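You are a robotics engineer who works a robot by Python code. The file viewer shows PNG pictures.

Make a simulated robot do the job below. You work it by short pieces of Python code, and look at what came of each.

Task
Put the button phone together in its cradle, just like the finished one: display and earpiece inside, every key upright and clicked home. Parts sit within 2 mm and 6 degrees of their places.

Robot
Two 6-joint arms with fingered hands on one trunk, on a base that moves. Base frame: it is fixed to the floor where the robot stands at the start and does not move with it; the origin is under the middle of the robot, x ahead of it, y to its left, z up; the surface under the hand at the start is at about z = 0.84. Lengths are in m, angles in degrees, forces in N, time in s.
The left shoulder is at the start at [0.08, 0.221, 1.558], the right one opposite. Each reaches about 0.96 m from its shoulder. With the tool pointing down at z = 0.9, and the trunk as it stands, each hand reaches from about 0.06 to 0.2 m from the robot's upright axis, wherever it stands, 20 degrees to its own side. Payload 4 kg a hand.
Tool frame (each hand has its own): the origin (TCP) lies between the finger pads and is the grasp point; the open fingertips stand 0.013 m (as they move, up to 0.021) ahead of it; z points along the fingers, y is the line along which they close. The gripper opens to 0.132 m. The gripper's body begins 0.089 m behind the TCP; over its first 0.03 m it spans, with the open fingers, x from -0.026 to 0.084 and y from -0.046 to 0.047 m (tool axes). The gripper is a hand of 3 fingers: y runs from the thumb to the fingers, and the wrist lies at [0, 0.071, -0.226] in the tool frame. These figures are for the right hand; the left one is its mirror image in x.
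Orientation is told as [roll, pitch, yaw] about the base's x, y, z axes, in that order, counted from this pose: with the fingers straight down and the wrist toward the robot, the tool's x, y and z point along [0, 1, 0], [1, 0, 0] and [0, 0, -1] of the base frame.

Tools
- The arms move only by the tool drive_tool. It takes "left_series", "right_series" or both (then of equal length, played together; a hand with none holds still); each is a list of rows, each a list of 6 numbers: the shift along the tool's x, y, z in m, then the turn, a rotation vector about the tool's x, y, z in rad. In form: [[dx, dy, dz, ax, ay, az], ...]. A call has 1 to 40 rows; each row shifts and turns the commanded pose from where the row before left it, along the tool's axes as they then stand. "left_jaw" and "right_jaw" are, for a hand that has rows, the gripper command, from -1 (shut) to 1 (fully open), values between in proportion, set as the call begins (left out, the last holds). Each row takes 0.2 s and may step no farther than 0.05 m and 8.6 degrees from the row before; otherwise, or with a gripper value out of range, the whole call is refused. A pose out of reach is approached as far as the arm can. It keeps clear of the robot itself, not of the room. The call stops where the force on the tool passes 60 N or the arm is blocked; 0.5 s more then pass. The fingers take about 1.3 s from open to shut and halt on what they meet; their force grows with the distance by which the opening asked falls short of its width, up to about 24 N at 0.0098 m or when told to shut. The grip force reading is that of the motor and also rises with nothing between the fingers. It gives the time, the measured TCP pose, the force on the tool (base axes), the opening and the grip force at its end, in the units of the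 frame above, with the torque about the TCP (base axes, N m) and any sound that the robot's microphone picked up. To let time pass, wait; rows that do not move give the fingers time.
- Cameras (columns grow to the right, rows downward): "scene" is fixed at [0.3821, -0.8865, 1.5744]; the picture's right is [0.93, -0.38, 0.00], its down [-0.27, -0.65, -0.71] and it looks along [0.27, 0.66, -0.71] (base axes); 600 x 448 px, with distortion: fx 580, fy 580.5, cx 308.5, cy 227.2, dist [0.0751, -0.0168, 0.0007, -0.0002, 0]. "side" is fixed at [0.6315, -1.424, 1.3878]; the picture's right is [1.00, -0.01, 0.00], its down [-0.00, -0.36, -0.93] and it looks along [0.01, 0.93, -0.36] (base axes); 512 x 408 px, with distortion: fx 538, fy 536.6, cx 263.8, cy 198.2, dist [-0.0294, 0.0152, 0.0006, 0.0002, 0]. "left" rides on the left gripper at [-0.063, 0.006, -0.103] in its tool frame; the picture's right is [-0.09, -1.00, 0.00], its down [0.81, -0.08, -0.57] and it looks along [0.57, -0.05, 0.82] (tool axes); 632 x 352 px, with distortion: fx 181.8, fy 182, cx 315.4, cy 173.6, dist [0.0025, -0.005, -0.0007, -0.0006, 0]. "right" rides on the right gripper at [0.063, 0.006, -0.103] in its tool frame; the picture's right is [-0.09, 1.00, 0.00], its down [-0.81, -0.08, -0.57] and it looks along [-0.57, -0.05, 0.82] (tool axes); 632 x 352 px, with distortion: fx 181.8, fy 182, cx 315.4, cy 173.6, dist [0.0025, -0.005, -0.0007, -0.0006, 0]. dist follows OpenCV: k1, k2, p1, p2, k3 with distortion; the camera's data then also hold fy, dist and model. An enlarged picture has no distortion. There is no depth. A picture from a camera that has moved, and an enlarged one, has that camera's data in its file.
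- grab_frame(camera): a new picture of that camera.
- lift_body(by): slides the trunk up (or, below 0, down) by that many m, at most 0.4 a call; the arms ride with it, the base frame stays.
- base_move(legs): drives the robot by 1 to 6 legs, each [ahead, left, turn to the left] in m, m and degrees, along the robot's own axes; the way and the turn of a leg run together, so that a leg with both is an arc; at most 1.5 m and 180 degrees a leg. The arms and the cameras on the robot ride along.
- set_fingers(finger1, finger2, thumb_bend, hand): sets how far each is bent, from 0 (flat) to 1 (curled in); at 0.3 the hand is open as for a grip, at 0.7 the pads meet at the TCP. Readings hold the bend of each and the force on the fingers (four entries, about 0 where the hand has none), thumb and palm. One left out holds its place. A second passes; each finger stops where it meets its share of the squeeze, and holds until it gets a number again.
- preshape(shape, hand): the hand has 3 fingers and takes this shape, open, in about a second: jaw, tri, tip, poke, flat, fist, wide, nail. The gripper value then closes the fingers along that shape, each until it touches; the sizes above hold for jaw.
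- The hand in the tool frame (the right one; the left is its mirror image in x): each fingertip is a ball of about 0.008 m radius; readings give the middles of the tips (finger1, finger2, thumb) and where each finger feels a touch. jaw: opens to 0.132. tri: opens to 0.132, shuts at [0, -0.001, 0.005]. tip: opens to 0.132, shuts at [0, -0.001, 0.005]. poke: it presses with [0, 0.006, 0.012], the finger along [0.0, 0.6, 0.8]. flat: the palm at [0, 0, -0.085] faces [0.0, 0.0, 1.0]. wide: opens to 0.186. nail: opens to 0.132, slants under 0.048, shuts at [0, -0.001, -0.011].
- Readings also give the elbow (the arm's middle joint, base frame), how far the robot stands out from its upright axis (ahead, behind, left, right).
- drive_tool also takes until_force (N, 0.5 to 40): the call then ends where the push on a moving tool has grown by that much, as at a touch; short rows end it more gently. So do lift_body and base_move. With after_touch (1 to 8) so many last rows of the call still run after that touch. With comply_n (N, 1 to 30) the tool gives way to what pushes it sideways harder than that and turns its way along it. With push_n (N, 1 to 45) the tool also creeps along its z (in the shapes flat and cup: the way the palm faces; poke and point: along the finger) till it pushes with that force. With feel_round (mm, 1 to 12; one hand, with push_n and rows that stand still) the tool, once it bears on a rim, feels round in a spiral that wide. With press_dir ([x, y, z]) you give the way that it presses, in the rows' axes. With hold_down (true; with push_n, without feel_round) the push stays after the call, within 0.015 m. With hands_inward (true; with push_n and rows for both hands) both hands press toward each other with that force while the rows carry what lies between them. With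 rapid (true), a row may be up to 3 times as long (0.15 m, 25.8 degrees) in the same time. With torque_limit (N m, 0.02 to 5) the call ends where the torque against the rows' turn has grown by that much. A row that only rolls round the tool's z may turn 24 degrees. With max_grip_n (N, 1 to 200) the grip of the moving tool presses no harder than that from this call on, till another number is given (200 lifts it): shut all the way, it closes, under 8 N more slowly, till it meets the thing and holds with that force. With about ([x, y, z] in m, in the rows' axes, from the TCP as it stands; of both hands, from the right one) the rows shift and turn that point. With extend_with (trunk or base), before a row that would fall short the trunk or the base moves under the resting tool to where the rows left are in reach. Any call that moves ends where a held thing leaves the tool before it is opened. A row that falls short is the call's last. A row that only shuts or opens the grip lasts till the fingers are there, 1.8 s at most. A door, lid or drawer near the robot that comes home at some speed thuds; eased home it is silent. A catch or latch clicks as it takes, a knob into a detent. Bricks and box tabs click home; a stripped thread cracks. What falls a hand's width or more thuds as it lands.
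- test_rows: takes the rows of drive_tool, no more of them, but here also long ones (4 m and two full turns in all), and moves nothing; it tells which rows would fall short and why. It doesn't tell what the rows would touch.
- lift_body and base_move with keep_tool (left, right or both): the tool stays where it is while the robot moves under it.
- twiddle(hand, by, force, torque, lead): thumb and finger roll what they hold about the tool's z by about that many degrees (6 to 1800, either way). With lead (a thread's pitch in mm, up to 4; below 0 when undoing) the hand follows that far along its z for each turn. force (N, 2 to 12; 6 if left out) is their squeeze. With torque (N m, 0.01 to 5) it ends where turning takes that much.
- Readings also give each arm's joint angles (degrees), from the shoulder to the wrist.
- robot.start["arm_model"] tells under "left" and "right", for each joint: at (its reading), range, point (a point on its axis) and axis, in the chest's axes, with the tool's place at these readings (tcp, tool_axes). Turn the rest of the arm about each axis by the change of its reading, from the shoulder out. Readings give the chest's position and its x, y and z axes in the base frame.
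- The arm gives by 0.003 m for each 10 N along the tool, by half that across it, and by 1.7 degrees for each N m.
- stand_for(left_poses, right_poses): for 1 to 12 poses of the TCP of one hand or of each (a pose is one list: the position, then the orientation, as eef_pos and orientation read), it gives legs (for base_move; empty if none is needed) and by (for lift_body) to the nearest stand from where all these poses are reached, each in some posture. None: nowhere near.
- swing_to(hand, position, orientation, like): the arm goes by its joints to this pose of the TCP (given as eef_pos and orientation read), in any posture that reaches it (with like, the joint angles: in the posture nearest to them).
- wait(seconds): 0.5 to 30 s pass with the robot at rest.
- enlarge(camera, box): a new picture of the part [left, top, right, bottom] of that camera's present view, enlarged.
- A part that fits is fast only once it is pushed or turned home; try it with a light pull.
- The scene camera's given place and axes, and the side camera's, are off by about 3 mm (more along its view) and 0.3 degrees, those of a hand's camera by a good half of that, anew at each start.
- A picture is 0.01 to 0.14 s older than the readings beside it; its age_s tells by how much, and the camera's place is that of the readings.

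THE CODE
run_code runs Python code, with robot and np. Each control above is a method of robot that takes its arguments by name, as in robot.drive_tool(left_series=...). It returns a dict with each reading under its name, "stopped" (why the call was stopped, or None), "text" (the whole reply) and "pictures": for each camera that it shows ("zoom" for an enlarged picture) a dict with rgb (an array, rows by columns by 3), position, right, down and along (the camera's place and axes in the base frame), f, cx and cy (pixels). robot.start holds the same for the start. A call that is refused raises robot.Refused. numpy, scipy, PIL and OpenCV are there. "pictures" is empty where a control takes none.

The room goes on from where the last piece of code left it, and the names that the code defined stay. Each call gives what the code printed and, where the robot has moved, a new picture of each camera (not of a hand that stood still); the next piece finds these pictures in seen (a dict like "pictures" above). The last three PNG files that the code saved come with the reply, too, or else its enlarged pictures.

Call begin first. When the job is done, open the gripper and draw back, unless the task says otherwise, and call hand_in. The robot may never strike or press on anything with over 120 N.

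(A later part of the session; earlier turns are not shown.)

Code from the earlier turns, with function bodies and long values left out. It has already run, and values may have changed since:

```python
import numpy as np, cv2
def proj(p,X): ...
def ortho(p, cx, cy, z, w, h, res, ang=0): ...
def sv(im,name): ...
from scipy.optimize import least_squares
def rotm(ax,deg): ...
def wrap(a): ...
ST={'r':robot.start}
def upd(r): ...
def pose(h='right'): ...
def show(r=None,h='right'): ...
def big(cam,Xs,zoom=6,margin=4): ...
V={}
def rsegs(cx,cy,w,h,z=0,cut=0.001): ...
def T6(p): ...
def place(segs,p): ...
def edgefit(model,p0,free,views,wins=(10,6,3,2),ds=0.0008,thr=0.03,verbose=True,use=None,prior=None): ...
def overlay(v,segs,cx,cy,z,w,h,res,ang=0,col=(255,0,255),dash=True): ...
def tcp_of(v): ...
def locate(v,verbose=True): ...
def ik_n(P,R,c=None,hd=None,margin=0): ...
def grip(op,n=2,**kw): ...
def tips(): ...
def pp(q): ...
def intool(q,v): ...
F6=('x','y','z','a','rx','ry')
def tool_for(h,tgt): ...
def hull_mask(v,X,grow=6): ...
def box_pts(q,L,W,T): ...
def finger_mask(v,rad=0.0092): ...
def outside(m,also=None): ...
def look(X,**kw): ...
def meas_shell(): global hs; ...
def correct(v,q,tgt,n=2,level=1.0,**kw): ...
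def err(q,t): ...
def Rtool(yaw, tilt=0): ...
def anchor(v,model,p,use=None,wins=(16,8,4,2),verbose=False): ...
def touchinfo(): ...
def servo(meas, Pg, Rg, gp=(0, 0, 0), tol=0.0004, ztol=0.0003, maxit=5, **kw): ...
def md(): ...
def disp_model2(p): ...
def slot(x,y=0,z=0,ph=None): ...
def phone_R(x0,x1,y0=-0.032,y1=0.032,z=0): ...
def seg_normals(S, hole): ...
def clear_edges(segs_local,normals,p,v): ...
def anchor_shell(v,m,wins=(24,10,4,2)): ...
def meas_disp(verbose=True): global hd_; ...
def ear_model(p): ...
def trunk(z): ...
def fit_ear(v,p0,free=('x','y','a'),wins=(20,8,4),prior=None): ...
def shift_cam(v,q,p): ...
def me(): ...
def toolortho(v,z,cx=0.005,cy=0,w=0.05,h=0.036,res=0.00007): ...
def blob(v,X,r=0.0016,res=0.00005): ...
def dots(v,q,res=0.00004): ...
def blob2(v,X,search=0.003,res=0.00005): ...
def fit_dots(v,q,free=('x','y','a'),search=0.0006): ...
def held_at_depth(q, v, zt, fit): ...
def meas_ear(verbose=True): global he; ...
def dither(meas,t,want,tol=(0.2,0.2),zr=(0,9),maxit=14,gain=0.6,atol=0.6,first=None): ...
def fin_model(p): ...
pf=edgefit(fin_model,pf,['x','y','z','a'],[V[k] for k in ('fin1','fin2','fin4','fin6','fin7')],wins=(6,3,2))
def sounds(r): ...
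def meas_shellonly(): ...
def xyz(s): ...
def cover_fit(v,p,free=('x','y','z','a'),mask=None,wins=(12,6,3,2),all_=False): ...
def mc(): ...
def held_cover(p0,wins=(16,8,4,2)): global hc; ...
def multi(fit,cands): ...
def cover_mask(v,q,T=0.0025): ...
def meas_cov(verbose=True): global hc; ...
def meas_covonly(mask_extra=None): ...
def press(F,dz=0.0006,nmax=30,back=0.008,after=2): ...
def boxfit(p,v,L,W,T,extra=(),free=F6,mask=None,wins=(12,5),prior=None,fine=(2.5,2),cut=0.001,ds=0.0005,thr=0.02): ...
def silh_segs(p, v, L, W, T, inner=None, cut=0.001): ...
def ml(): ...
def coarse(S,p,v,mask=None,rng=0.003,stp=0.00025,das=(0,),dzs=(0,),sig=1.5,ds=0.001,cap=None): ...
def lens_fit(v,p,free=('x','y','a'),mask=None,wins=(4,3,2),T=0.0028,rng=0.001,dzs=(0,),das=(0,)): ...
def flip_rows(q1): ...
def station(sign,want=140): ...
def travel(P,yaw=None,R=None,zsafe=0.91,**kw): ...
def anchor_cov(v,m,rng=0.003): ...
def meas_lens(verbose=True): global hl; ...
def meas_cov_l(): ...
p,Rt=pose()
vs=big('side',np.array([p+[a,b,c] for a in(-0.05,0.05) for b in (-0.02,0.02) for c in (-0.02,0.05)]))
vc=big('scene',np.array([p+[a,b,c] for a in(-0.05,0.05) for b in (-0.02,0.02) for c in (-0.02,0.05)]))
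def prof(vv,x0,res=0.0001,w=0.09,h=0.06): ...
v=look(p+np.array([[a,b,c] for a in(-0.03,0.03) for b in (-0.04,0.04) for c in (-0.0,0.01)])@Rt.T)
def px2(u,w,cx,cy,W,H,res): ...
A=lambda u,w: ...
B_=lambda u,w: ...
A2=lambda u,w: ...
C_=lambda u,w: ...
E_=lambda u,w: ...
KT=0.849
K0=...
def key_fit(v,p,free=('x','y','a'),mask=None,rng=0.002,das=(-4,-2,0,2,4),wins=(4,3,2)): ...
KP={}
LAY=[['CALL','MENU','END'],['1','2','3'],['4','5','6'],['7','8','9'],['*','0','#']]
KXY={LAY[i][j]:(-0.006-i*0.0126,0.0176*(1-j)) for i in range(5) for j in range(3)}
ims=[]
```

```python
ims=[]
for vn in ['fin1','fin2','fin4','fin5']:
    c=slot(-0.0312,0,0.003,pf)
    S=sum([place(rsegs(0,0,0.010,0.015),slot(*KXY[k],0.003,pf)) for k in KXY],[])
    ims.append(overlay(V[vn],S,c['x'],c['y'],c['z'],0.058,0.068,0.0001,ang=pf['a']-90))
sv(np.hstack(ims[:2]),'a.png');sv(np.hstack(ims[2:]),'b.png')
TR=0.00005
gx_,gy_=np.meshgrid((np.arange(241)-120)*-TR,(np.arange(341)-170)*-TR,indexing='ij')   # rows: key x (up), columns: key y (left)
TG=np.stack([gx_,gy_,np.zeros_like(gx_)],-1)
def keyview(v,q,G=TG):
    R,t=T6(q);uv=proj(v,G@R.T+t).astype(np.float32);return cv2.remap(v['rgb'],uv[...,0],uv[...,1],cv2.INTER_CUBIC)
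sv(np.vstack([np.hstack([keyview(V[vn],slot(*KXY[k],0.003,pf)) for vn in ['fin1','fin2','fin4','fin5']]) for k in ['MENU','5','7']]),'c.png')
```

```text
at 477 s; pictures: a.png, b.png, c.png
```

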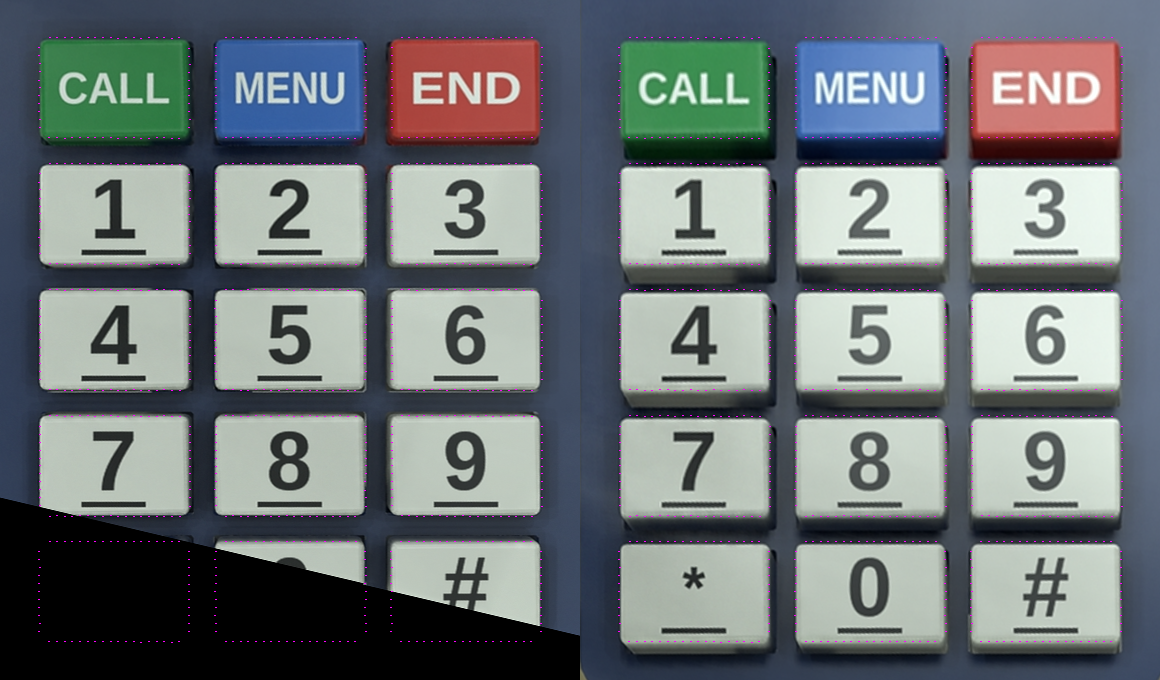

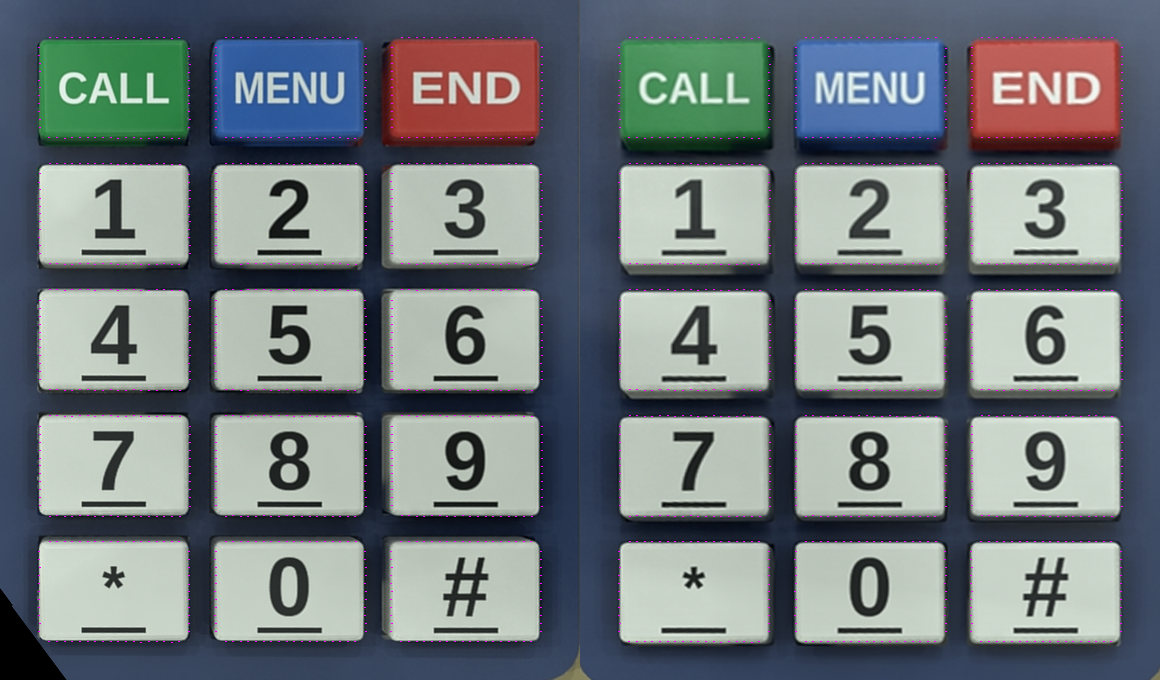

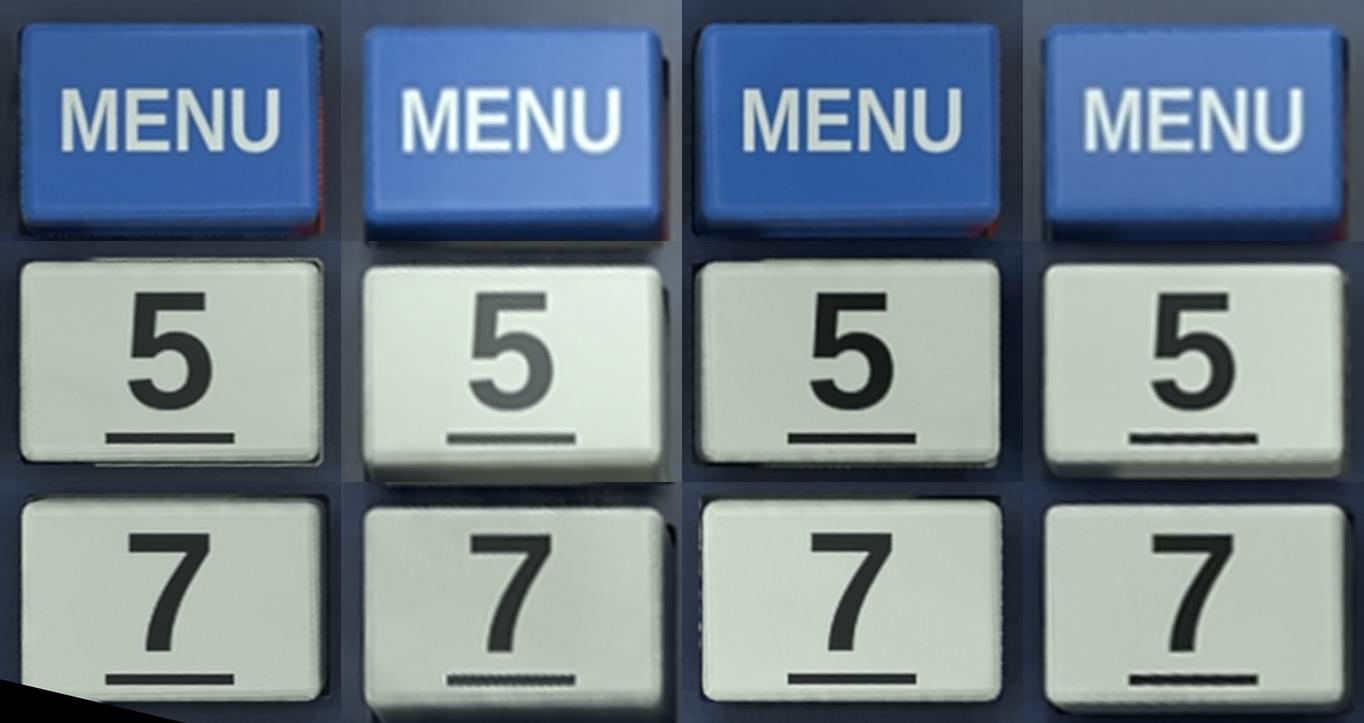

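```python
from scipy.ndimage import map_coordinates
def chan(rgb,k):
    rgb=rgb.astype(np.float32)
    return rgb[...,0] if k in('CALL','MENU') else (rgb[...,1]+rgb[...,2])/2 if k=='END' else rgb.mean(-1)
TPL={}
for k in KXY:
    t=chan(keyview(V['fin4'],slot(*KXY[k],0.003,pf)),k)
    inner=t[36:205,45:296];lo,hi=np.percentile(inner,[1,99]);t=(t-lo)/(hi-lo)
    ink=(t>0.5) if k in LAY[0] else (t<0.5)
    ins=(np.abs(gx_)<0.00445)&(np.abs(gy_)<0.0066)
    reg=(cv2.dilate((ink&ins).astype(np.uint8),cv2.getStructuringElement(cv2.MORPH_ELLIPSE,(25,25)))>0)&ins
    TPL[k]=(t,reg)
def lab_coarse(v,k,p,mask=None,rng=0.004,das=(0,)):
    t,reg=TPL[k];t=t[::2,::2][16:105,19:152].astype(np.float32);n=int(rng/0.0001)
    a,b=np.meshgrid((np.arange(89+2*n)-44-n)*-0.0001,(np.arange(133+2*n)-66-n)*-0.0001,indexing='ij');G=np.stack([a,b,0*a],-1)
    I=chan(v['rgb'],k);ok=((v['rgb'].sum(2)>0)&((mask==0) if mask is not None else True)).astype(np.float32);best=(-2,p)
    for da in das:
        q=dict(p,a=p['a']+da);R,c=T6(q);uv=proj(v,G@R.T+c).astype(np.float32)
        im=cv2.remap(I,uv[...,0],uv[...,1],cv2.INTER_LINEAR)/100;w=cv2.remap(ok,uv[...,0],uv[...,1],cv2.INTER_NEAREST)
        cc=lambda A_,T_:cv2.matchTemplate(A_.astype(np.float32),T_.astype(np.float32),cv2.TM_CCORR).astype(np.float64)
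        one=np.ones_like(t);N=cc(w,one)+1e-6;sI=cc(w*im,one);sII=cc(w*im*im,one);sT=cc(w,t);sTT=cc(w,t*t);sIT=cc(w*im,t)
        ncc=(sIT-sI*sT/N)/np.sqrt(np.maximum(sII-sI**2/N,5)*np.maximum(sTT-sT**2/N,20));ncc[N<t.size*0.25]=-1
        i,j=np.unravel_index(ncc.argmax(),ncc.shape)
        if ncc[i,j]>best[0]:
            X=c+R@np.array([-(i-n)*0.0001,-(j-n)*0.0001,0]);best=(ncc[i,j],dict(q,x=X[0],y=X[1],z=X[2]))
    return best[1],best[0]
def lab_fit(v,k,p,free=('x','y','a'),mask=None,sig=None,p_prior=None):
    t,reg=TPL[k];sub=np.zeros_like(reg);sub[::2,::2]=True;I0=chan(v['rgb'],k);q=dict(p);q.setdefault('rx',0);q.setdefault('ry',0)
    sc=dict(x=1e-3,y=1e-3,z=1e-3,a=1,rx=1,ry=1);pr=p_prior or dict(q)
    for s_ in (2.5,0.8):
        I=cv2.GaussianBlur(I0,(0,0),s_);R,c=T6(q);pxmm=v['f']*1e-3/np.linalg.norm(c-v['position'])
        tb=cv2.GaussianBlur(t,(0,0),s_/pxmm/0.05);m=reg&sub;P=TG[m];tv=tb[m]
        u=np.round(proj(v,P@R.T+c)).astype(int);H,W=I.shape;keep=(u[:,0]>2)&(u[:,0]<W-3)&(u[:,1]>2)&(u[:,1]<H-3);u=np.clip(u,0,[W-1,H-1])
        if mask is not None: keep&=mask[u[:,1],u[:,0]]==0
        P=P[keep];tv=tv[keep]
        if len(P)<200: return dict(q,n=0,med=9)
        Bm=np.c_[tv,np.ones(len(P)),P[:,:2]*200,tv[:,None]*P[:,:2]*200];Bp=np.linalg.pinv(Bm);q0=dict(q)
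        def f(x,raw=False):
            w=dict(q0)
            for n_,d in zip(free,x): w[n_]=q0[n_]+d*sc[n_]
            R,c=T6(w);u=proj(v,P@R.T+c);iv=map_coordinates(I,[u[:,1],u[:,0]],order=1,mode='nearest');co=Bp@iv;e=(iv-Bm@co)/max(abs(co[0]),15)
            if raw: return w,e
            return np.r_[e,[((w[n_]-pr[n_]) if n_!='a' else wrap(w[n_]-pr[n_]))/sc[n_]/s*0.15 for n_,s in (sig or {}).items()]]
        x=least_squares(f,np.full(len(free),1e-3),loss='soft_l1',f_scale=0.08,diff_step=None,x_scale=[1 if n_ in 'xyz' else 8 for n_ in free],max_nfev=25).x
        q,e=f(x,True)
    q['n']=len(P)/(reg&sub).sum();q['med']=float(np.sqrt((e**2).mean()));return q
for k in ['MENU','5','7','*','1','END']:
    for vn in ['fin1','fin2','fin5']:
        if k=='*' and vn=='fin1': continue
        t0=slot(*KXY[k],0.003,pf);q=lab_fit(V[vn],k,dict(t0,x=t0['x']+0.0002),F6);print(k,vn,round(q['med'],3),end='');err(q,t0)
for k,(c,a,vn) in K0.items():
    q,s=lab_coarse(V[vn],k,KP[k],das=range(-6,7,2));q=lab_fit(V[vn],k,q);KP[k]=q;q6=lab_fit(V[vn],k,q,F6);print(k,round(s,2),pp(q),'| z %.2f rx %.1f ry %.1f'%(q6['z']*1000,q6['rx'],q6['ry']))
```

```text
MENU fin1 0.016   err along -0.01 across -0.02 above 0.04  turn -0.00 tilt 0.08 0.00
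MENU fin2 0.037   err along -0.02 across -0.02 above 0.03  turn 0.01 tilt -0.02 -0.06
MENU fin5 0.025   err along -0.01 across -0.03 above 0.06  turn 0.01 tilt 0.02 -0.01
5 fin1 0.024   err along 0.01 across -0.01 above 0.14  turn 0.10 tilt -0.01 -0.20
5 fin2 0.036   err along -0.03 across -0.02 above 0.03  turn 0.01 tilt 0.12 -0.16
5 fin5 0.017   err along -0.03 across -0.04 above 0.05  turn -0.02 tilt -0.00 0.02
7 fin1 0.029   err along -0.02 across 0.02 above 0.01  turn 0.04 tilt 0.19 -0.09
7 fin2 0.022   err along -0.08 across -0.02 above 0.03  turn 0.00 tilt 0.03 -0.03
7 fin5 0.018   err along -0.06 across -0.01 above 0.04  turn 0.01 tilt -0.09 0.04
* fin2 0.015   err along -0.07 across -0.02 above 0.00  turn 0.00 tilt -0.21 0.14
* fin5 0.027   err along -0.04 across -0.02 above 0.04  turn -0.01 tilt 0.07 -0.14
1 fin1 0.017   err along 0.00 across -0.01 above 0.03  turn 0.06 tilt 0.64 0.47
1 fin2 0.027   err along -0.02 across -0.02 above 0.00  turn 0.01 tilt -0.02 -0.05
1 fin5 0.019   err along -0.04 across -0.04 above 0.04  turn -0.00 tilt 0.21 -0.25
END fin1 0.011   err along -0.02 across -0.00 above 0.02  turn 0.01 tilt -0.25 0.12
END fin2 0.036   err along -0.03 across 0.01 above 0.05  turn -0.02 tilt -0.10 -0.05
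END fin5 0.022   err along -0.02 across -0.00 above 0.04  turn 0.02 tilt -0.02 -0.02
6 0.99 x=784.80 y=-235.72 z=849.00 a=-141.46 rx=0.00 ry=0.00 n=1.00 med=0.02 | z 849.01 rx 0.0 ry -0.0
0 0.99 x=806.48 y=-188.69 z=849.00 a=102.42 rx=0.00 ry=0.00 n=1.00 med=0.02 | z 849.00 rx 0.0 ry 0.0
# 0.97 x=756.68 y=-225.24 z=849.00 a=-107.13 rx=0.00 ry=0.00 n=1.00 med=0.02 | z 849.00 rx -0.0 ry 0.0
9 0.98 x=775.70 y=-151.00 z=849.00 a=-129.69 rx=0.00 ry=0.00 n=1.00 med=0.02 | z 849.00 rx -0.0 ry 0.1
2 0.98 x=752.43 y=-266.60 z=849.00 a=-17.20 rx=0.00 ry=0.00 n=1.00 med=0.02 | z 849.00 rx -0.0 ry 0.0
* 0.97 x=697.30 y=-522.93 z=849.00 a=68.45 rx=0.00 ry=0.00 n=1.00 med=0.02 | z 849.00 rx -0.1 ry 0.1
5 0.98 x=732.88 y=-518.56 z=849.00 a=-23.51 rx=0.00 ry=0.00 n=1.00 med=0.02 | z 849.00 rx -0.0 ry 0.0
3 0.99 x=720.93 y=-542.57 z=849.00 a=113.29 rx=0.00 ry=0.00 n=1.00 med=0.01 | z 849.00 rx -0.0 ry -0.0
4 0.98 x=775.94 y=-572.59 z=849.00 a=-82.50 rx=0.00 ry=0.00 n=1.00 med=0.03 | z 849.00 rx 0.0 ry 0.0
1 0.97 x=807.01 y=-515.06 z=849.00 a=71.72 rx=0.00 ry=0.00 n=1.00 med=0.03 | z 849.00 rx -0.0 ry -0.0
MENU 0.96 x=824.09 y=-551.32 z=849.00 a=-71.82 rx=0.00 ry=0.00 n=1.00 med=0.06 | z 849.00 rx -0.0 ry -0.0
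CALL 0.95 x=860.61 y=-555.62 z=849.00 a=101.14 rx=0.00 ry=0.00 n=1.00 med=0.07 | z 849.00 rx -0.0 ry 0.0
8 0.99 x=755.53 y=-340.81 z=849.00 a=-154.95 rx=0.00 ry=0.00 n=1.00 med=0.03 | z 849.01 rx -0.0 ry 0.0
7 0.99 x=758.33 y=-374.64 z=849.00 a=113.39 rx=0.00 ry=0.00 n=1.00 med=0.02 | z 849.01 rx -0.0 ry -0.0
END 0.99 x=882.72 y=-412.00 z=849.00 a=-32.83 rx=0.00 ry=0.00 n=1.00 med=0.02 | z 849.00 rx -0.0 ry 0.0
at 477 s; pictures: none, as the robot has not moved
```

```python
def lab_fit(v,k,p,free=('x','y','a'),mask=None,sig=None,p_prior=None,extra=None):
    t,reg=TPL[k];sub=np.zeros_like(reg);sub[::2,::2]=True;I0=chan(v['rgb'],k);q=dict(p);q.setdefault('rx',0);q.setdefault('ry',0)
    sc=dict(x=1e-3,y=1e-3,z=1e-3,a=1,rx=1,ry=1);hs=np.array([0.03 if n_ in 'xyz' else 0.3 for n_ in free]);pr=p_prior or dict(q)
    for s_ in (2.5,0.8):
        I=cv2.GaussianBlur(I0,(0,0),s_);R,c=T6(q);pxmm=v['f']*1e-3/np.linalg.norm(c-v['position'])
        tb=cv2.GaussianBlur(t,(0,0),s_/pxmm/0.05);m=reg&sub;P=TG[m];tv=tb[m]
        u=np.round(proj(v,P@R.T+c)).astype(int);H,W=I.shape;keep=(u[:,0]>2)&(u[:,0]<W-3)&(u[:,1]>2)&(u[:,1]<H-3);u=np.clip(u,0,[W-1,H-1])
        if mask is not None: keep&=mask[u[:,1],u[:,0]]==0
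        P=P[keep];tv=tv[keep]
        if len(P)<200: return dict(q,n=0,med=9)
        lap=cv2.Laplacian(tb,cv2.CV_32F)[m][keep]*20
        Bm=np.c_[tv,np.ones(len(P)),P[:,:2]*200,tv[:,None]*P[:,:2]*200,lap,tv*(1-tv)];Bp=np.linalg.pinv(Bm)
        def mv(w,x):
            w=dict(w)
            for n_,d in zip(free,x): w[n_]=w[n_]+d*sc[n_]
            return w
        def uvs(w): R,c=T6(w);return proj(v,P@R.T+c)
        def pri(w): return np.array([((w[n_]-pr[n_]) if n_!='a' else wrap(w[n_]-pr[n_]))/sc[n_]/s*0.15 for n_,s in (sig or {}).items()]+(list(extra(w)*0.15) if extra else []))
        gxi=cv2.Sobel(I,cv2.CV_32F,1,0)/8;gyi=cv2.Sobel(I,cv2.CV_32F,0,1)/8
        for it in range(12):
            u=uvs(q);smp=lambda A_:map_coordinates(A_,[u[:,1],u[:,0]],order=1,mode='nearest').astype(float)
            iv=smp(I);co=Bp@iv;gn=max(abs(co[0]),15);e=(iv-Bm@co)/gn;gr=np.c_[smp(gxi),smp(gyi)]/gn
            J=np.stack([((uvs(mv(q,np.eye(len(free))[j]*hs[j]))-u)*gr).sum(1)/hs[j] for j in range(len(free))],1);J-=Bm@(Bp@J)
            w_=1/np.sqrt(1+(e/0.1)**2);e0=pri(q)
            Jp=np.stack([(pri(mv(q,np.eye(len(free))[j]*hs[j]))-e0)/hs[j] for j in range(len(free))],1) if len(e0) else np.zeros((0,len(free)))
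            x=-np.linalg.lstsq(np.r_[J*w_[:,None],Jp,np.diag(0.002/hs)],np.r_[e*w_,e0,np.zeros(len(free))],rcond=None)[0];q=mv(q,x)
            if np.abs(x/hs).max()<0.05: break
    q['n']=len(P)/(reg&sub).sum();q['med']=float(np.sqrt((e**2).mean()));return q
for k in ['MENU','5','7','*','1','END']:
    for vn in ['fin1','fin2','fin5']:
        if k=='*' and vn=='fin1': continue
        t0=slot(*KXY[k],0.003,pf);q=lab_fit(V[vn],k,dict(t0,x=t0['x']+0.0002,z=t0['z']+0.0004,rx=2,ry=-2),F6);print(k,vn,round(q['med'],3),end='');err(q,t0)
for k,(c,a,vn) in K0.items():
    q=lab_fit(V[vn],k,KP[k]);KP[k]=q;q6=lab_fit(V[vn],k,q,F6);print(k,pp(q),'| z %.2f rx %.1f ry %.1f'%(q6['z']*1000,q6['rx'],q6['ry']))
```

```text
Traceback (most recent call last):
  File "code122", line 32, in <module>
    t0=slot(*KXY[k],0.003,pf);q=lab_fit(V[vn],k,dict(t0,x=t0['x']+0.0002,z=t0['z']+0.0004,rx=2,ry=-2),F6);print(k,vn,round(q['med'],3),end='');err(q,t0)
                                ~~~~~~~^^^^^^^^^^^^^^^^^^^^^^^^^^^^^^^^^^^^^^^^^^^^^^^^^^^^^^^^^^^^^^^^^^
  File "code122", line 11, in lab_fit
    lap=cv2.Laplacian(tb,cv2.CV_32F)[m][keep]*20
        ~~~~~~~~~~~~~^^^^^^^^^^^^^^^
cv2.error: OpenCV(4.12.0) /io/opencv/modules/imgproc/src/filter.simd.hpp:3187: error: (-215:Assertion failed) cn == CV_MAT_CN(dstType) && ddepth >= sdepth in function 'getLinearFilter'
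at 477 s; pictures: none, as the robot has not moved
```

```python
for k in TPL: TPL[k]=(TPL[k][0].astype(np.float32),TPL[k][1])
for k in ['MENU','5','7','*','1','END']:
    for vn in ['fin1','fin2','fin5']:
        if k=='*' and vn=='fin1': continue
        t0=slot(*KXY[k],0.003,pf);q=lab_fit(V[vn],k,dict(t0,x=t0['x']+0.0002,z=t0['z']+0.0004,rx=2,ry=-2),F6);print(k,vn,round(q['med'],3),end='');err(q,t0)
for k,(c,a,vn) in K0.items():
    q=lab_fit(V[vn],k,KP[k]);KP[k]=q;q6=lab_fit(V[vn],k,q,F6);print(k,pp(q),'| z %.2f rx %.1f ry %.1f'%(q6['z']*1000,q6['rx'],q6['ry']))
```

```text
MENU fin1 0.013   err along 0.04 across -0.02 above -0.19  turn 0.04 tilt 0.53 -0.28
MENU fin2 0.022   err along 0.29 across 0.03 above -0.39  turn 0.10 tilt 0.06 -0.52
MENU fin5 0.014   err along 0.13 across -0.02 above -0.35  turn 0.14 tilt 0.64 -0.42
5 fin1 0.014   err along 0.01 across -0.01 above 0.40  turn -0.08 tilt -2.46 2.31
5 fin2 0.02   err along -0.27 across -0.07 above 0.52  turn -0.09 tilt -0.29 -0.41
5 fin5 0.012   err along -0.17 across -0.06 above 0.76  turn -0.10 tilt -0.78 0.14
7 fin1 0.016   err along -0.01 across 0.00 above 0.19  turn 0.02 tilt -0.30 -0.08
7 fin2 0.016   err along -0.07 across -0.02 above 0.01  turn 0.02 tilt 0.03 0.00
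7 fin5 0.014   err along -0.09 across -0.04 above 0.28  turn 0.17 tilt 1.15 1.09
* fin2 0.014   err along -0.20 across -0.12 above 0.40  turn 0.11 tilt -0.03 0.67
* fin5 0.016   err along -0.06 across -0.04 above 0.20  turn -0.94 tilt 10.27 -7.02
1 fin1 0.015   err along 0.02 across 0.02 above -0.26  turn -1.28 tilt 11.97 -10.66
1 fin2 0.018   err along -0.18 across -0.08 above 0.27  turn 0.05 tilt -0.25 0.15
1 fin5 0.016   err along -0.25 across -0.14 above 0.86  turn 0.03 tilt -0.36 0.32
END fin1 0.009   err along 0.03 across -0.04 above -0.26  turn -0.08 tilt -0.74 0.29
END fin2 0.017   err along 0.08 across 0.00 above -0.11  turn -0.07 tilt -0.27 -0.19
END fin5 0.011   err along 0.10 across -0.03 above -0.30  turn -0.13 tilt -0.66 -0.12
6 x=784.80 y=-235.72 z=849.00 a=-141.55 rx=0.00 ry=0.00 n=1.00 med=0.01 | z 848.67 rx 0.5 ry -0.9
0 x=806.48 y=-188.69 z=849.00 a=102.37 rx=0.00 ry=0.00 n=1.00 med=0.01 | z 848.78 rx -0.2 ry -0.8
# x=756.68 y=-225.23 z=849.00 a=-107.05 rx=0.00 ry=0.00 n=1.00 med=0.02 | z 849.33 rx -0.7 ry 0.4
9 x=775.70 y=-151.00 z=849.00 a=-129.87 rx=0.00 ry=0.00 n=1.00 med=0.02 | z 849.49 rx 0.3 ry 0.2
2 x=752.43 y=-266.60 z=849.00 a=-17.27 rx=0.00 ry=0.00 n=1.00 med=0.02 | z 849.28 rx 0.2 ry 0.1
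* x=697.30 y=-522.93 z=849.00 a=68.52 rx=0.00 ry=0.00 n=1.00 med=0.01 | z 848.98 rx -0.2 ry 0.1
5 x=732.88 y=-518.56 z=849.00 a=-24.05 rx=0.00 ry=0.00 n=1.00 med=0.01 | z 849.53 rx -0.8 ry 1.1
3 x=720.93 y=-542.57 z=849.00 a=113.23 rx=0.00 ry=0.00 n=1.00 med=0.01 | z 848.53 rx -0.3 ry 0.6
4 x=775.94 y=-572.59 z=849.00 a=-82.66 rx=0.00 ry=0.00 n=1.00 med=0.01 | z 848.74 rx -0.2 ry 0.0
1 x=807.01 y=-515.06 z=849.00 a=71.66 rx=0.00 ry=0.00 n=1.00 med=0.02 | z 849.19 rx -0.6 ry -0.4
MENU x=824.09 y=-551.32 z=849.00 a=-72.18 rx=0.00 ry=0.00 n=1.00 med=0.03 | z 846.73 rx 1.1 ry -0.5
CALL x=860.61 y=-555.62 z=849.00 a=100.96 rx=0.00 ry=0.00 n=1.00 med=0.03 | z 846.76 rx -1.0 ry 0.4
8 x=755.53 y=-340.80 z=849.00 a=-154.76 rx=0.00 ry=0.00 n=1.00 med=0.02 | z 848.76 rx -1.9 ry -0.3
7 x=758.33 y=-374.64 z=849.00 a=113.41 rx=0.00 ry=0.00 n=1.00 med=0.01 | z 848.70 rx 0.2 ry -0.4
END x=882.72 y=-412.00 z=849.00 a=-32.80 rx=0.00 ry=0.00 n=1.00 med=0.01 | z 848.49 rx 1.1 ry 0.9
at 477 s; pictures: none, as the robot has not moved
```

```python
POSTS=[A(404,83),A(362,290),A(321,500),A(280,708),A(237,918),A2(309,346),(A2(309,346)+C_(310,315))/2,C_(310,315),C_(268,525),C_(226,735),B_(241,166),B_(199,376),B_(788,70),B_(745,275),B_(703,480)]
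print(np.round(POSTS,4))
BA=-11.8
def boxpts2(c,L,W,a,z,st=0.001):
    u,w=np.meshgrid(np.linspace(-L/2,L/2,int(L/st)+1),np.linspace(-W/2,W/2,int(W/st)+1));R=rotm([0,0,1],a)
    return np.c_[u.ravel(),w.ravel(),0*u.ravel()]@R.T+np.r_[c[:2],z]
sv(ortho(V['cov4'],0.85,-0.37,0.850,0.14,0.14,0.0002),'a.png')
sv(ortho(V['cov3'],0.79,-0.36,0.850,0.14,0.14,0.0002),'b.png')
sv(ortho(V['keysR1'],0.78,-0.56,0.850,0.22,0.10,0.0002),'c.png')
```

```text
[[ 0.7878 -0.135 ]
 [ 0.7802 -0.1723]
 [ 0.7728 -0.2101]
 [ 0.7655 -0.2475]
 [ 0.7577 -0.2853]
 [ 0.7507 -0.3224]
 [ 0.7433 -0.3596]
 [ 0.7359 -0.3968]
 [ 0.7283 -0.4346]
 [ 0.7207 -0.4724]
 [ 0.7135 -0.5099]
 [ 0.7059 -0.5477]
 [ 0.812  -0.4927]
 [ 0.8042 -0.5296]
 [ 0.7967 -0.5665]]
at 477 s; pictures: a.png, b.png, c.png
```

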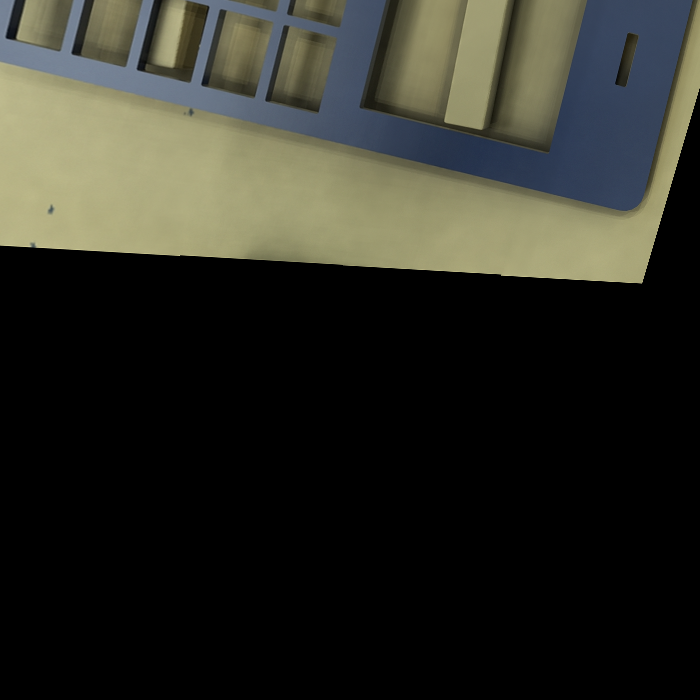

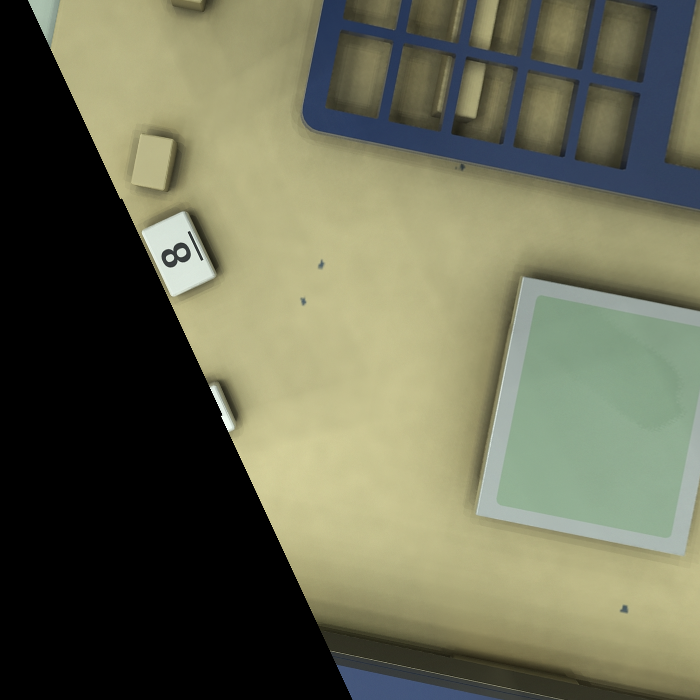

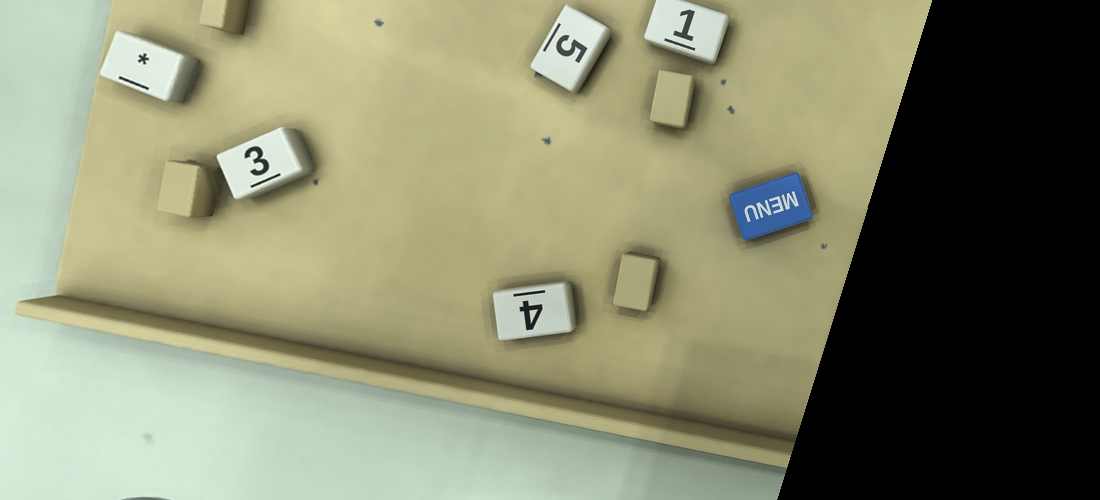

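```python
d_=rotm([0,0,1],BA)
OBS={'post%d'%i:boxpts2(c,0.007,0.011,BA,0.8505) for i,c in enumerate(POSTS)}
OBS['lip']=boxpts2(np.array([0.676,-0.5694,0])+d_@[0.1,-0.0018,0],0.2,0.0035,BA,0.854)
OBS['phone']=np.r_[boxpts2([pf['x'],pf['y']],0.132,0.062,BA,0.862,0.002),boxpts2([pf['x'],pf['y']],0.132,0.062,BA,0.853,0.002)]
OBS['pad']=boxpts2([0.840,-0.373],0.034,0.040,BA,0.853,0.002)
OBS['rail1']=boxpts2([0.829,-0.212],0.009,0.046,BA,0.853);OBS['rail2']=boxpts2([0.816,-0.290],0.009,0.05,BA,0.853);OBS['rail3']=boxpts2([0.840,-0.142],0.009,0.05,BA,0.853)
TILT=2.4;KZ=-0.0037;KY=-0.0023
def segd(P,a,b):
    a=np.array(a);b=np.array(b);t=np.clip((P-a)@(b-a)/((b-a)@(b-a)),0,1);return np.linalg.norm(P-a-t[:,None]*(b-a),axis=1)
def hand_d(P,o):
    # distance (mm) of tool-frame points (mm) from the fingers at opening o (mm)
    D=[];yf=o/2+8.3;yt=-o/2-8.9
    def slab(P,xc,hw,a,b,r):
        d2=segd(P[:,1:],a,b)-r;dx=np.abs(P[:,0]-xc)-hw
        return np.where((d2>0)&(dx>0),np.hypot(d2,dx),np.maximum(d2,dx))
    for xc in (12,-12):
        D+=[segd(P,[xc,yf,-11],[xc,yf+24,-16])-8.2,slab(P,xc,4.6,[yf-4,-2.8],[yf+3.5,-3.0],1.0),slab(P,xc,9,[yf+24,-16],[yf+24.1,-16],8.2),slab(P,xc,9,[yf+24,-16],[yf+45,-50],9)]
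    D+=[segd(P,[0,yt,-11.7],[0,yt-19,-25])-8.2,slab(P,0,4.6,[yt+0.5,-2.2],[yt-6,-6.2],1.0),slab(P,0,10,[yt-19,-25],[yt-40,-50],10)]
    return np.min(D,0)
def grip_pose(q,rel,fx=0.006,off=0,ky=KY,kz=KZ,tilt=TILT):
    R=Rtool(q['a']+rel+off,tilt);return np.array([q['x'],q['y'],q['z']])-R@np.array([fx,ky,kz]),R
def clearance(k,q,rel,fx,off=0,gone=(),gap=4,ky=KY,kz=KZ,tilt=TILT):
    P,R=grip_pose(q,rel,fx,off,ky,kz,tilt);w=10 if rel in(0,180) else 15;ob=dict(OBS)
    for j in KP:
        if j!=k and j not in gone: ob['key'+j]=boxpts2([KP[j]['x'],KP[j]['y']],0.010,0.015,KP[j]['a'],KT)
    res=[]
    for n,X in ob.items():
        X=X[np.linalg.norm(X[:,:2]-P[:2],axis=1)<0.08]
        if len(X): L=(X-P)@R*1000;res.append((min(hand_d(L,w-9+gap).min(),hand_d(L,w-9).min()),n))
    return sorted(res)[:2]
for k,q in KP.items():
    s=''
    for rel in (270,90,180):
        yaw=(q['a']+rel)%360
        if not 62<yaw<298: continue
        for fx in (0.006,-0.006):
            s+='\n     rel %3d yaw %3.0f fx %2d: '%(rel,yaw,fx*1000)+', '.join('%s %.1f'%(n,d) for d,n in clearance(k,q,rel,fx))
    print(k,s)
```

```text
6 
     rel 270 yaw 128 fx  6: key# -0.5, post2 0.5
     rel 270 yaw 128 fx -6: post2 -2.1, key# -1.1
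0 
     rel  90 yaw 192 fx  6: post1 -2.5, post2 0.1
     rel  90 yaw 192 fx -6: post2 0.0, rail1 1.2
     rel 180 yaw 282 fx  6: rail1 -2.3, key6 1.8
     rel 180 yaw 282 fx -6: rail1 -5.4, key6 9.6
# 
     rel 270 yaw 163 fx  6: post2 2.0, key6 4.7
     rel 270 yaw 163 fx -6: post3 2.1, key6 3.7
     rel 180 yaw  73 fx  6: post2 -2.1, post3 0.3
     rel 180 yaw  73 fx -6: post2 -2.6, post1 7.9
9 
     rel 270 yaw 140 fx  6: post0 2.1, post1 7.8
     rel 270 yaw 140 fx -6: post1 -1.0, post0 7.2
2 
     rel 270 yaw 253 fx  6: post4 -2.9, post5 3.2
     rel 270 yaw 253 fx -6: post4 -1.7, post3 -0.2
     rel  90 yaw  73 fx  6: post4 -1.2, post3 0.7
     rel  90 yaw  73 fx -6: post3 -3.0, key6 1.6
     rel 180 yaw 163 fx  6: post3 4.3, post4 10.0
     rel 180 yaw 163 fx -6: post4 -0.1, post3 10.9
* 
     rel  90 yaw 159 fx  6: post10 1.1, key5 8.1
     rel  90 yaw 159 fx -6: post11 3.4, key3 3.4
     rel 180 yaw 249 fx  6: post11 0.5, lip 2.9
     rel 180 yaw 249 fx -6: post11 -2.9, key3 -1.0
5 
     rel 270 yaw 246 fx  6: key3 -0.5, post11 -0.3
     rel 270 yaw 246 fx -6: key3 -0.3, post11 0.1
     rel  90 yaw  66 fx  6: phone -3.1, key3 2.2
     rel  90 yaw  66 fx -6: phone -4.6, post9 0.1
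     rel 180 yaw 156 fx  6: post10 -2.3, key* 1.7
     rel 180 yaw 156 fx -6: post10 -2.1, key* 0.1
3 
     rel  90 yaw 203 fx  6: post11 -3.0, lip -2.3
     rel  90 yaw 203 fx -6: lip -3.4, post11 -3.0
     rel 180 yaw 293 fx  6: lip -3.7, post11 0.1
     rel 180 yaw 293 fx -6: lip -3.3, key5 2.3
4 
     rel 270 yaw 187 fx  6: lip -3.8, post14 0.2
     rel 270 yaw 187 fx -6: lip -6.3, post14 0.5
     rel 180 yaw  97 fx  6: post14 -2.3, lip 1.4
     rel 180 yaw  97 fx -6: lip -1.1, post14 6.4
1 
     rel  90 yaw 162 fx  6: phone -1.1, post12 1.8
     rel  90 yaw 162 fx -6: post13 0.5, post12 6.7
     rel 180 yaw 252 fx  6: post13 -2.9, phone -0.1
     rel 180 yaw 252 fx -6: post13 -1.5, phone 0.4
MENU 
     rel 270 yaw 198 fx  6: post13 -2.2, post14 -1.4
     rel 270 yaw 198 fx -6: post14 0.3, lip 1.3
     rel 180 yaw 108 fx  6: post13 -0.5, key1 1.7
     rel 180 yaw 108 fx -6: post13 -1.4, key1 1.7
CALL 
     rel  90 yaw 191 fx  6: keyMENU 0.4, post13 4.9
     rel  90 yaw 191 fx -6: keyMENU 0.2, lip 7.9
     rel 180 yaw 281 fx  6: lip 0.1, keyMENU 13.5
     rel 180 yaw 281 fx -6: lip 3.7, keyMENU 20.6
8 
     rel 270 yaw 115 fx  6: post5 -2.0, post4 0.5
     rel 270 yaw 115 fx -6: post5 -3.0, post6 1.6
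     rel  90 yaw 295 fx  6: post6 -3.1, post5 -0.4
     rel  90 yaw 295 fx -6: post5 -1.0, key7 0.2
7 
     rel  90 yaw 203 fx  6: post6 -2.9, post7 -1.4
     rel  90 yaw 203 fx -6: post7 -0.9, phone -0.2
     rel 180 yaw 293 fx  6: phone -8.4, post6 -0.6
     rel 180 yaw 293 fx -6: phone -8.5, post6 6.4
END 
     rel 270 yaw 237 fx  6: phone -8.7, pad 11.4
     rel 270 yaw 237 fx -6: phone -8.7, pad 22.0
     rel 180 yaw 147 fx  6: pad -2.3, phone 13.3
     rel 180 yaw 147 fx -6: pad -2.3, phone 2.3
at 477 s; pictures: none, as the robot has not moved
```

```python
def tight_mask(v,rad=0.0088):
    H,W=v['rgb'].shape[:2];m=np.zeros((H,W),np.uint8);p,Rt=tcp_of(v)
    sph=np.array([[np.cos(a)*np.cos(b),np.sin(a)*np.cos(b),np.sin(b)] for a in np.linspace(0,6.28,24) for b in np.linspace(-1.5,1.5,11)])*[1.12,1,1]
    for i,t in enumerate(v['tips']):
        d1,d2=([0,0.024,-0.005],[0,0.045,-0.04]) if i<2 else ([0,-0.019,-0.0135],[0,-0.04,-0.04])
        for a,b,r1,r2 in ((t,t+d1,rad,rad*1.15),(t+d1,t+d2,rad*1.25,rad*1.35)):
            X=np.r_[a+sph*r1,b+sph*r2]@Rt.T+p
            cv2.fillConvexPoly(m,cv2.convexHull(np.round(proj(v,X)).astype(np.int32)),1)
    return m
def around(q,r=0.04,z=None): return np.array([[q['x']+r*np.cos(a),q['y']+r*np.sin(a),q['z'] if z is None else z] for a in np.linspace(0,6.28,9)])
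def meas_key(k,rng=0.003,das=(-4,0,4),r=0.045):
    v=look(around(KP[k],r));locate(v);m=tight_mask(v)
    q,s=lab_coarse(v,k,KP[k],m,rng,das);q=lab_fit(v,k,q,mask=m);q6=lab_fit(v,k,q,('x','y','z','a'),mask=m)
    h=intool(q,v);print('   key',k,'ncc %.2f seen %.2f res %.3f'%(s,q['n'],q['med']),'xy',round(q['x']*1000,2),round(q['y']*1000,2),'a',round(q['a'],1),'zfree %.2f'%((q6['z']-q['z'])*1000),'in tool',(h[0]*1000).round(2))
    if s<0.8 or q['med']>0.12: v['bad']=True
    else: KP[k]=q
    v['q']=q;v['m']=m;return v
def keypic(v,q,name='a.png',w=0.06,h=0.05,res=0.00007,S=None):
    yaw=np.degrees(np.arctan2(*tcp_of(v)[1][[1,0],1]))
    S=place(rsegs(0,0,0.010,0.015)+rsegs(0,0,0.010,0.015,-0.0055),q)+(S or [])
    im=overlay(v,S,q['x'],q['y'],q['z'],w,h,res,ang=yaw)
    if name: sv(im,name)
    return im
k='9';P,R=grip_pose(KP[k],270);print(ik_n(P,R,margin=1.5) is not None)
travel(P+[0,0,0.025],R=R,zsafe=0.90)
v=meas_key(k);keypic(v,v['q'])
im=v['rgb'].copy();im[cv2.morphologyEx(v['m'],cv2.MORPH_GRADIENT,np.ones((3,3),np.uint8))>0]=[255,0,0];sv(im,'b.png')
```

```text
True
located: inliers 61 of 61 shift [ 0.62  0.5   0.08  0.   -0.   -0.01]
   key 9 ncc 0.98 seen 1.00 res 0.017 xy 775.67 -151.01 a -129.7 zfree 0.17 in tool [ 5.22 -1.69 19.38]
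at 480 s; pictures: scene, right, side, a.png, b.png
```

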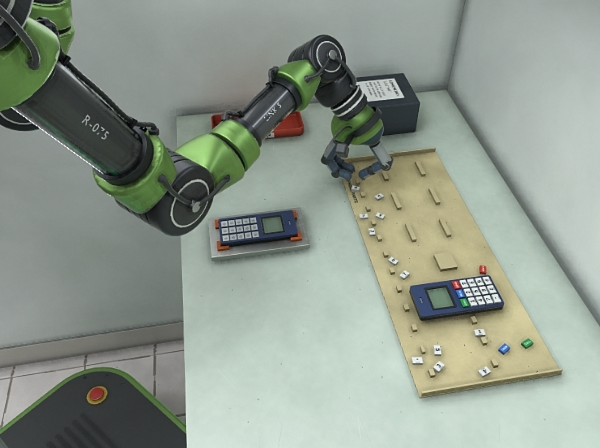

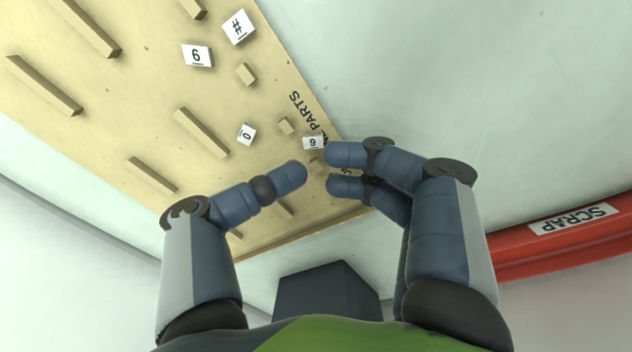

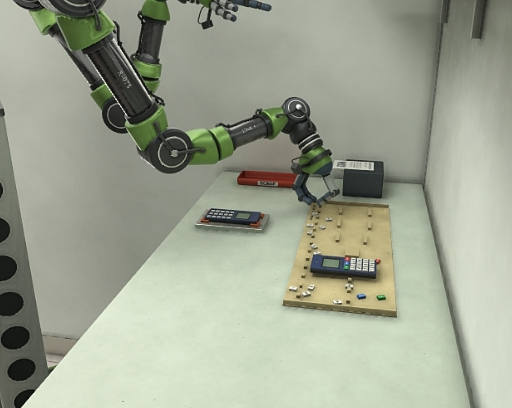

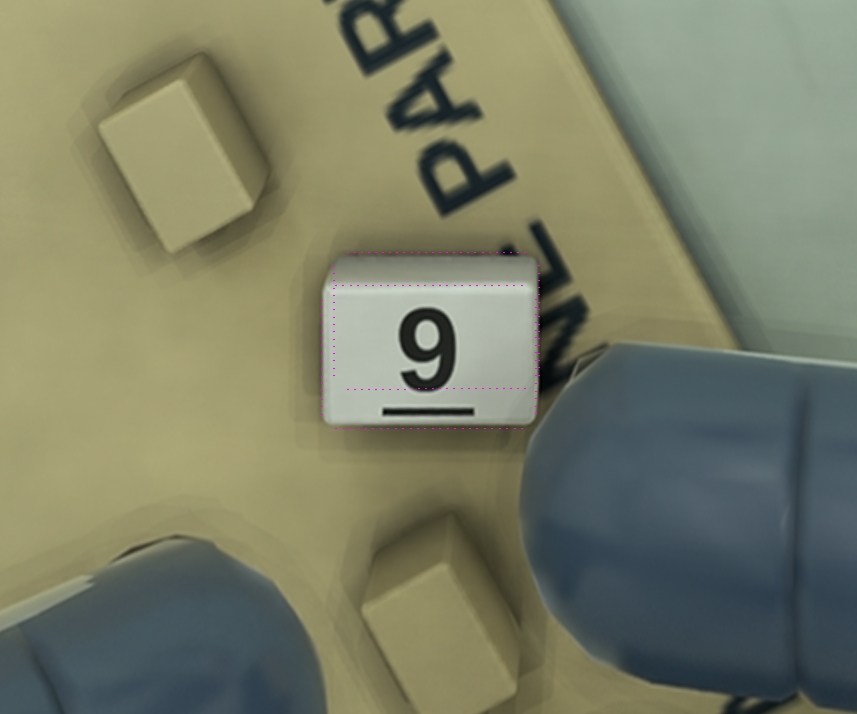

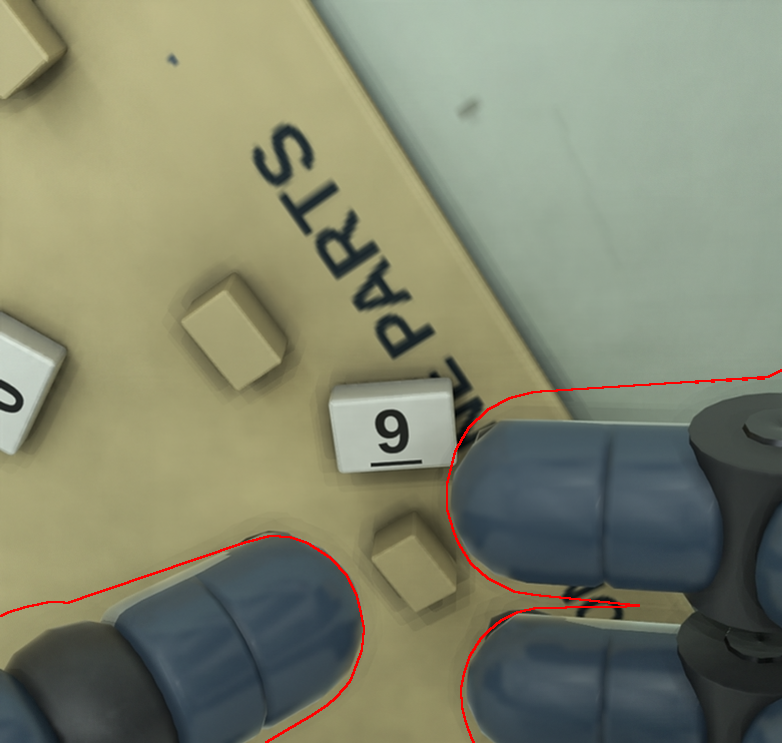

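```python
P,R=grip_pose(KP[k],270)
mk=lambda:meas_key(k,0.0015,(0,))
v=servo(mk,P+[0,0,0.004],R,tol=0.0007,ztol=0.0008,maxit=2,until_force=3)
v=servo(mk,P,R,tol=0.0005,ztol=0.00025,maxit=5)
show(ST['r']);keypic(v,v['q'])
```

```text
located: inliers 63 of 63 shift [ 0.62  0.5   0.08  0.   -0.   -0.01]
   key 9 ncc 0.98 seen 1.00 res 0.017 xy 775.67 -151.01 a -129.7 zfree 0.17 in tool [ 5.22 -1.69 19.37]
   servo 0 [  0.8    0.45 -19.1 ] [-0.22  0.09  0.1 ]
located: inliers 58 of 60 shift [-0.94 -0.08  0.45  0.03  0.01 -0.04]
   key 9 ncc 0.94 seen 1.00 res 0.017 xy 775.67 -151.01 a -129.8 zfree 0.07 in tool [ 5.66 -1.12  0.07]
   servo 1 [-0.57  0.92  0.17] [-0.18  0.06  0.08]
located: inliers 54 of 58 shift [-0.58  0.19  0.21  0.   -0.    0.02]
   key 9 ncc 0.95 seen 1.00 res 0.020 xy 775.67 -151.01 a -129.8 zfree 0.20 in tool [ 6.44 -2.29  0.08]
   servo 2 [-0.17 -0.43  0.2 ] [-0.18  0.08  0.09]
located: inliers 56 of 60 shift [-0.59  0.19  0.21  0.   -0.    0.03]
   key 9 ncc 0.95 seen 1.00 res 0.021 xy 775.67 -151.01 a -129.8 zfree 0.24 in tool [ 6.44 -2.29  0.08]
   servo 0 [-0.17 -0.43 -3.8 ] [-0.18  0.08  0.1 ]
located: inliers 58 of 61 shift [-0.09  0.2   0.59  0.    0.01  0.  ]
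   key 9 ncc 0.92 seen 1.00 res 0.034 xy 775.67 -151.01 a -129.8 zfree 0.27 in tool [ 5.68 -2.46 -3.38]
   servo 1 [ 0.33  0.13 -0.33] [-0.17  0.08  0.1 ]
located: inliers 62 of 65 shift [-1.11 -0.73 -0.35  0.02  0.09 -0.04]
   key 9 ncc 0.92 seen 1.00 res 0.024 xy 775.68 -151.0 a -129.7 zfree 0.13 in tool [ 6.08 -1.91 -3.63]
   servo 2 [-0.37  0.17 -0.11] [-0.21  0.02  0.07]
t 483.5 stop None pos [0.7796, -0.1449, 0.8465] ori [-0.2, 2.3, 140.2] F [-0.1, -0.2, -1.1] open 0.0098 grip 0.2 ff [0.0, 0.1, 0.0, 0.0, 0.1, 0.1]
at 483 s; pictures: scene, right, side, a.png
```

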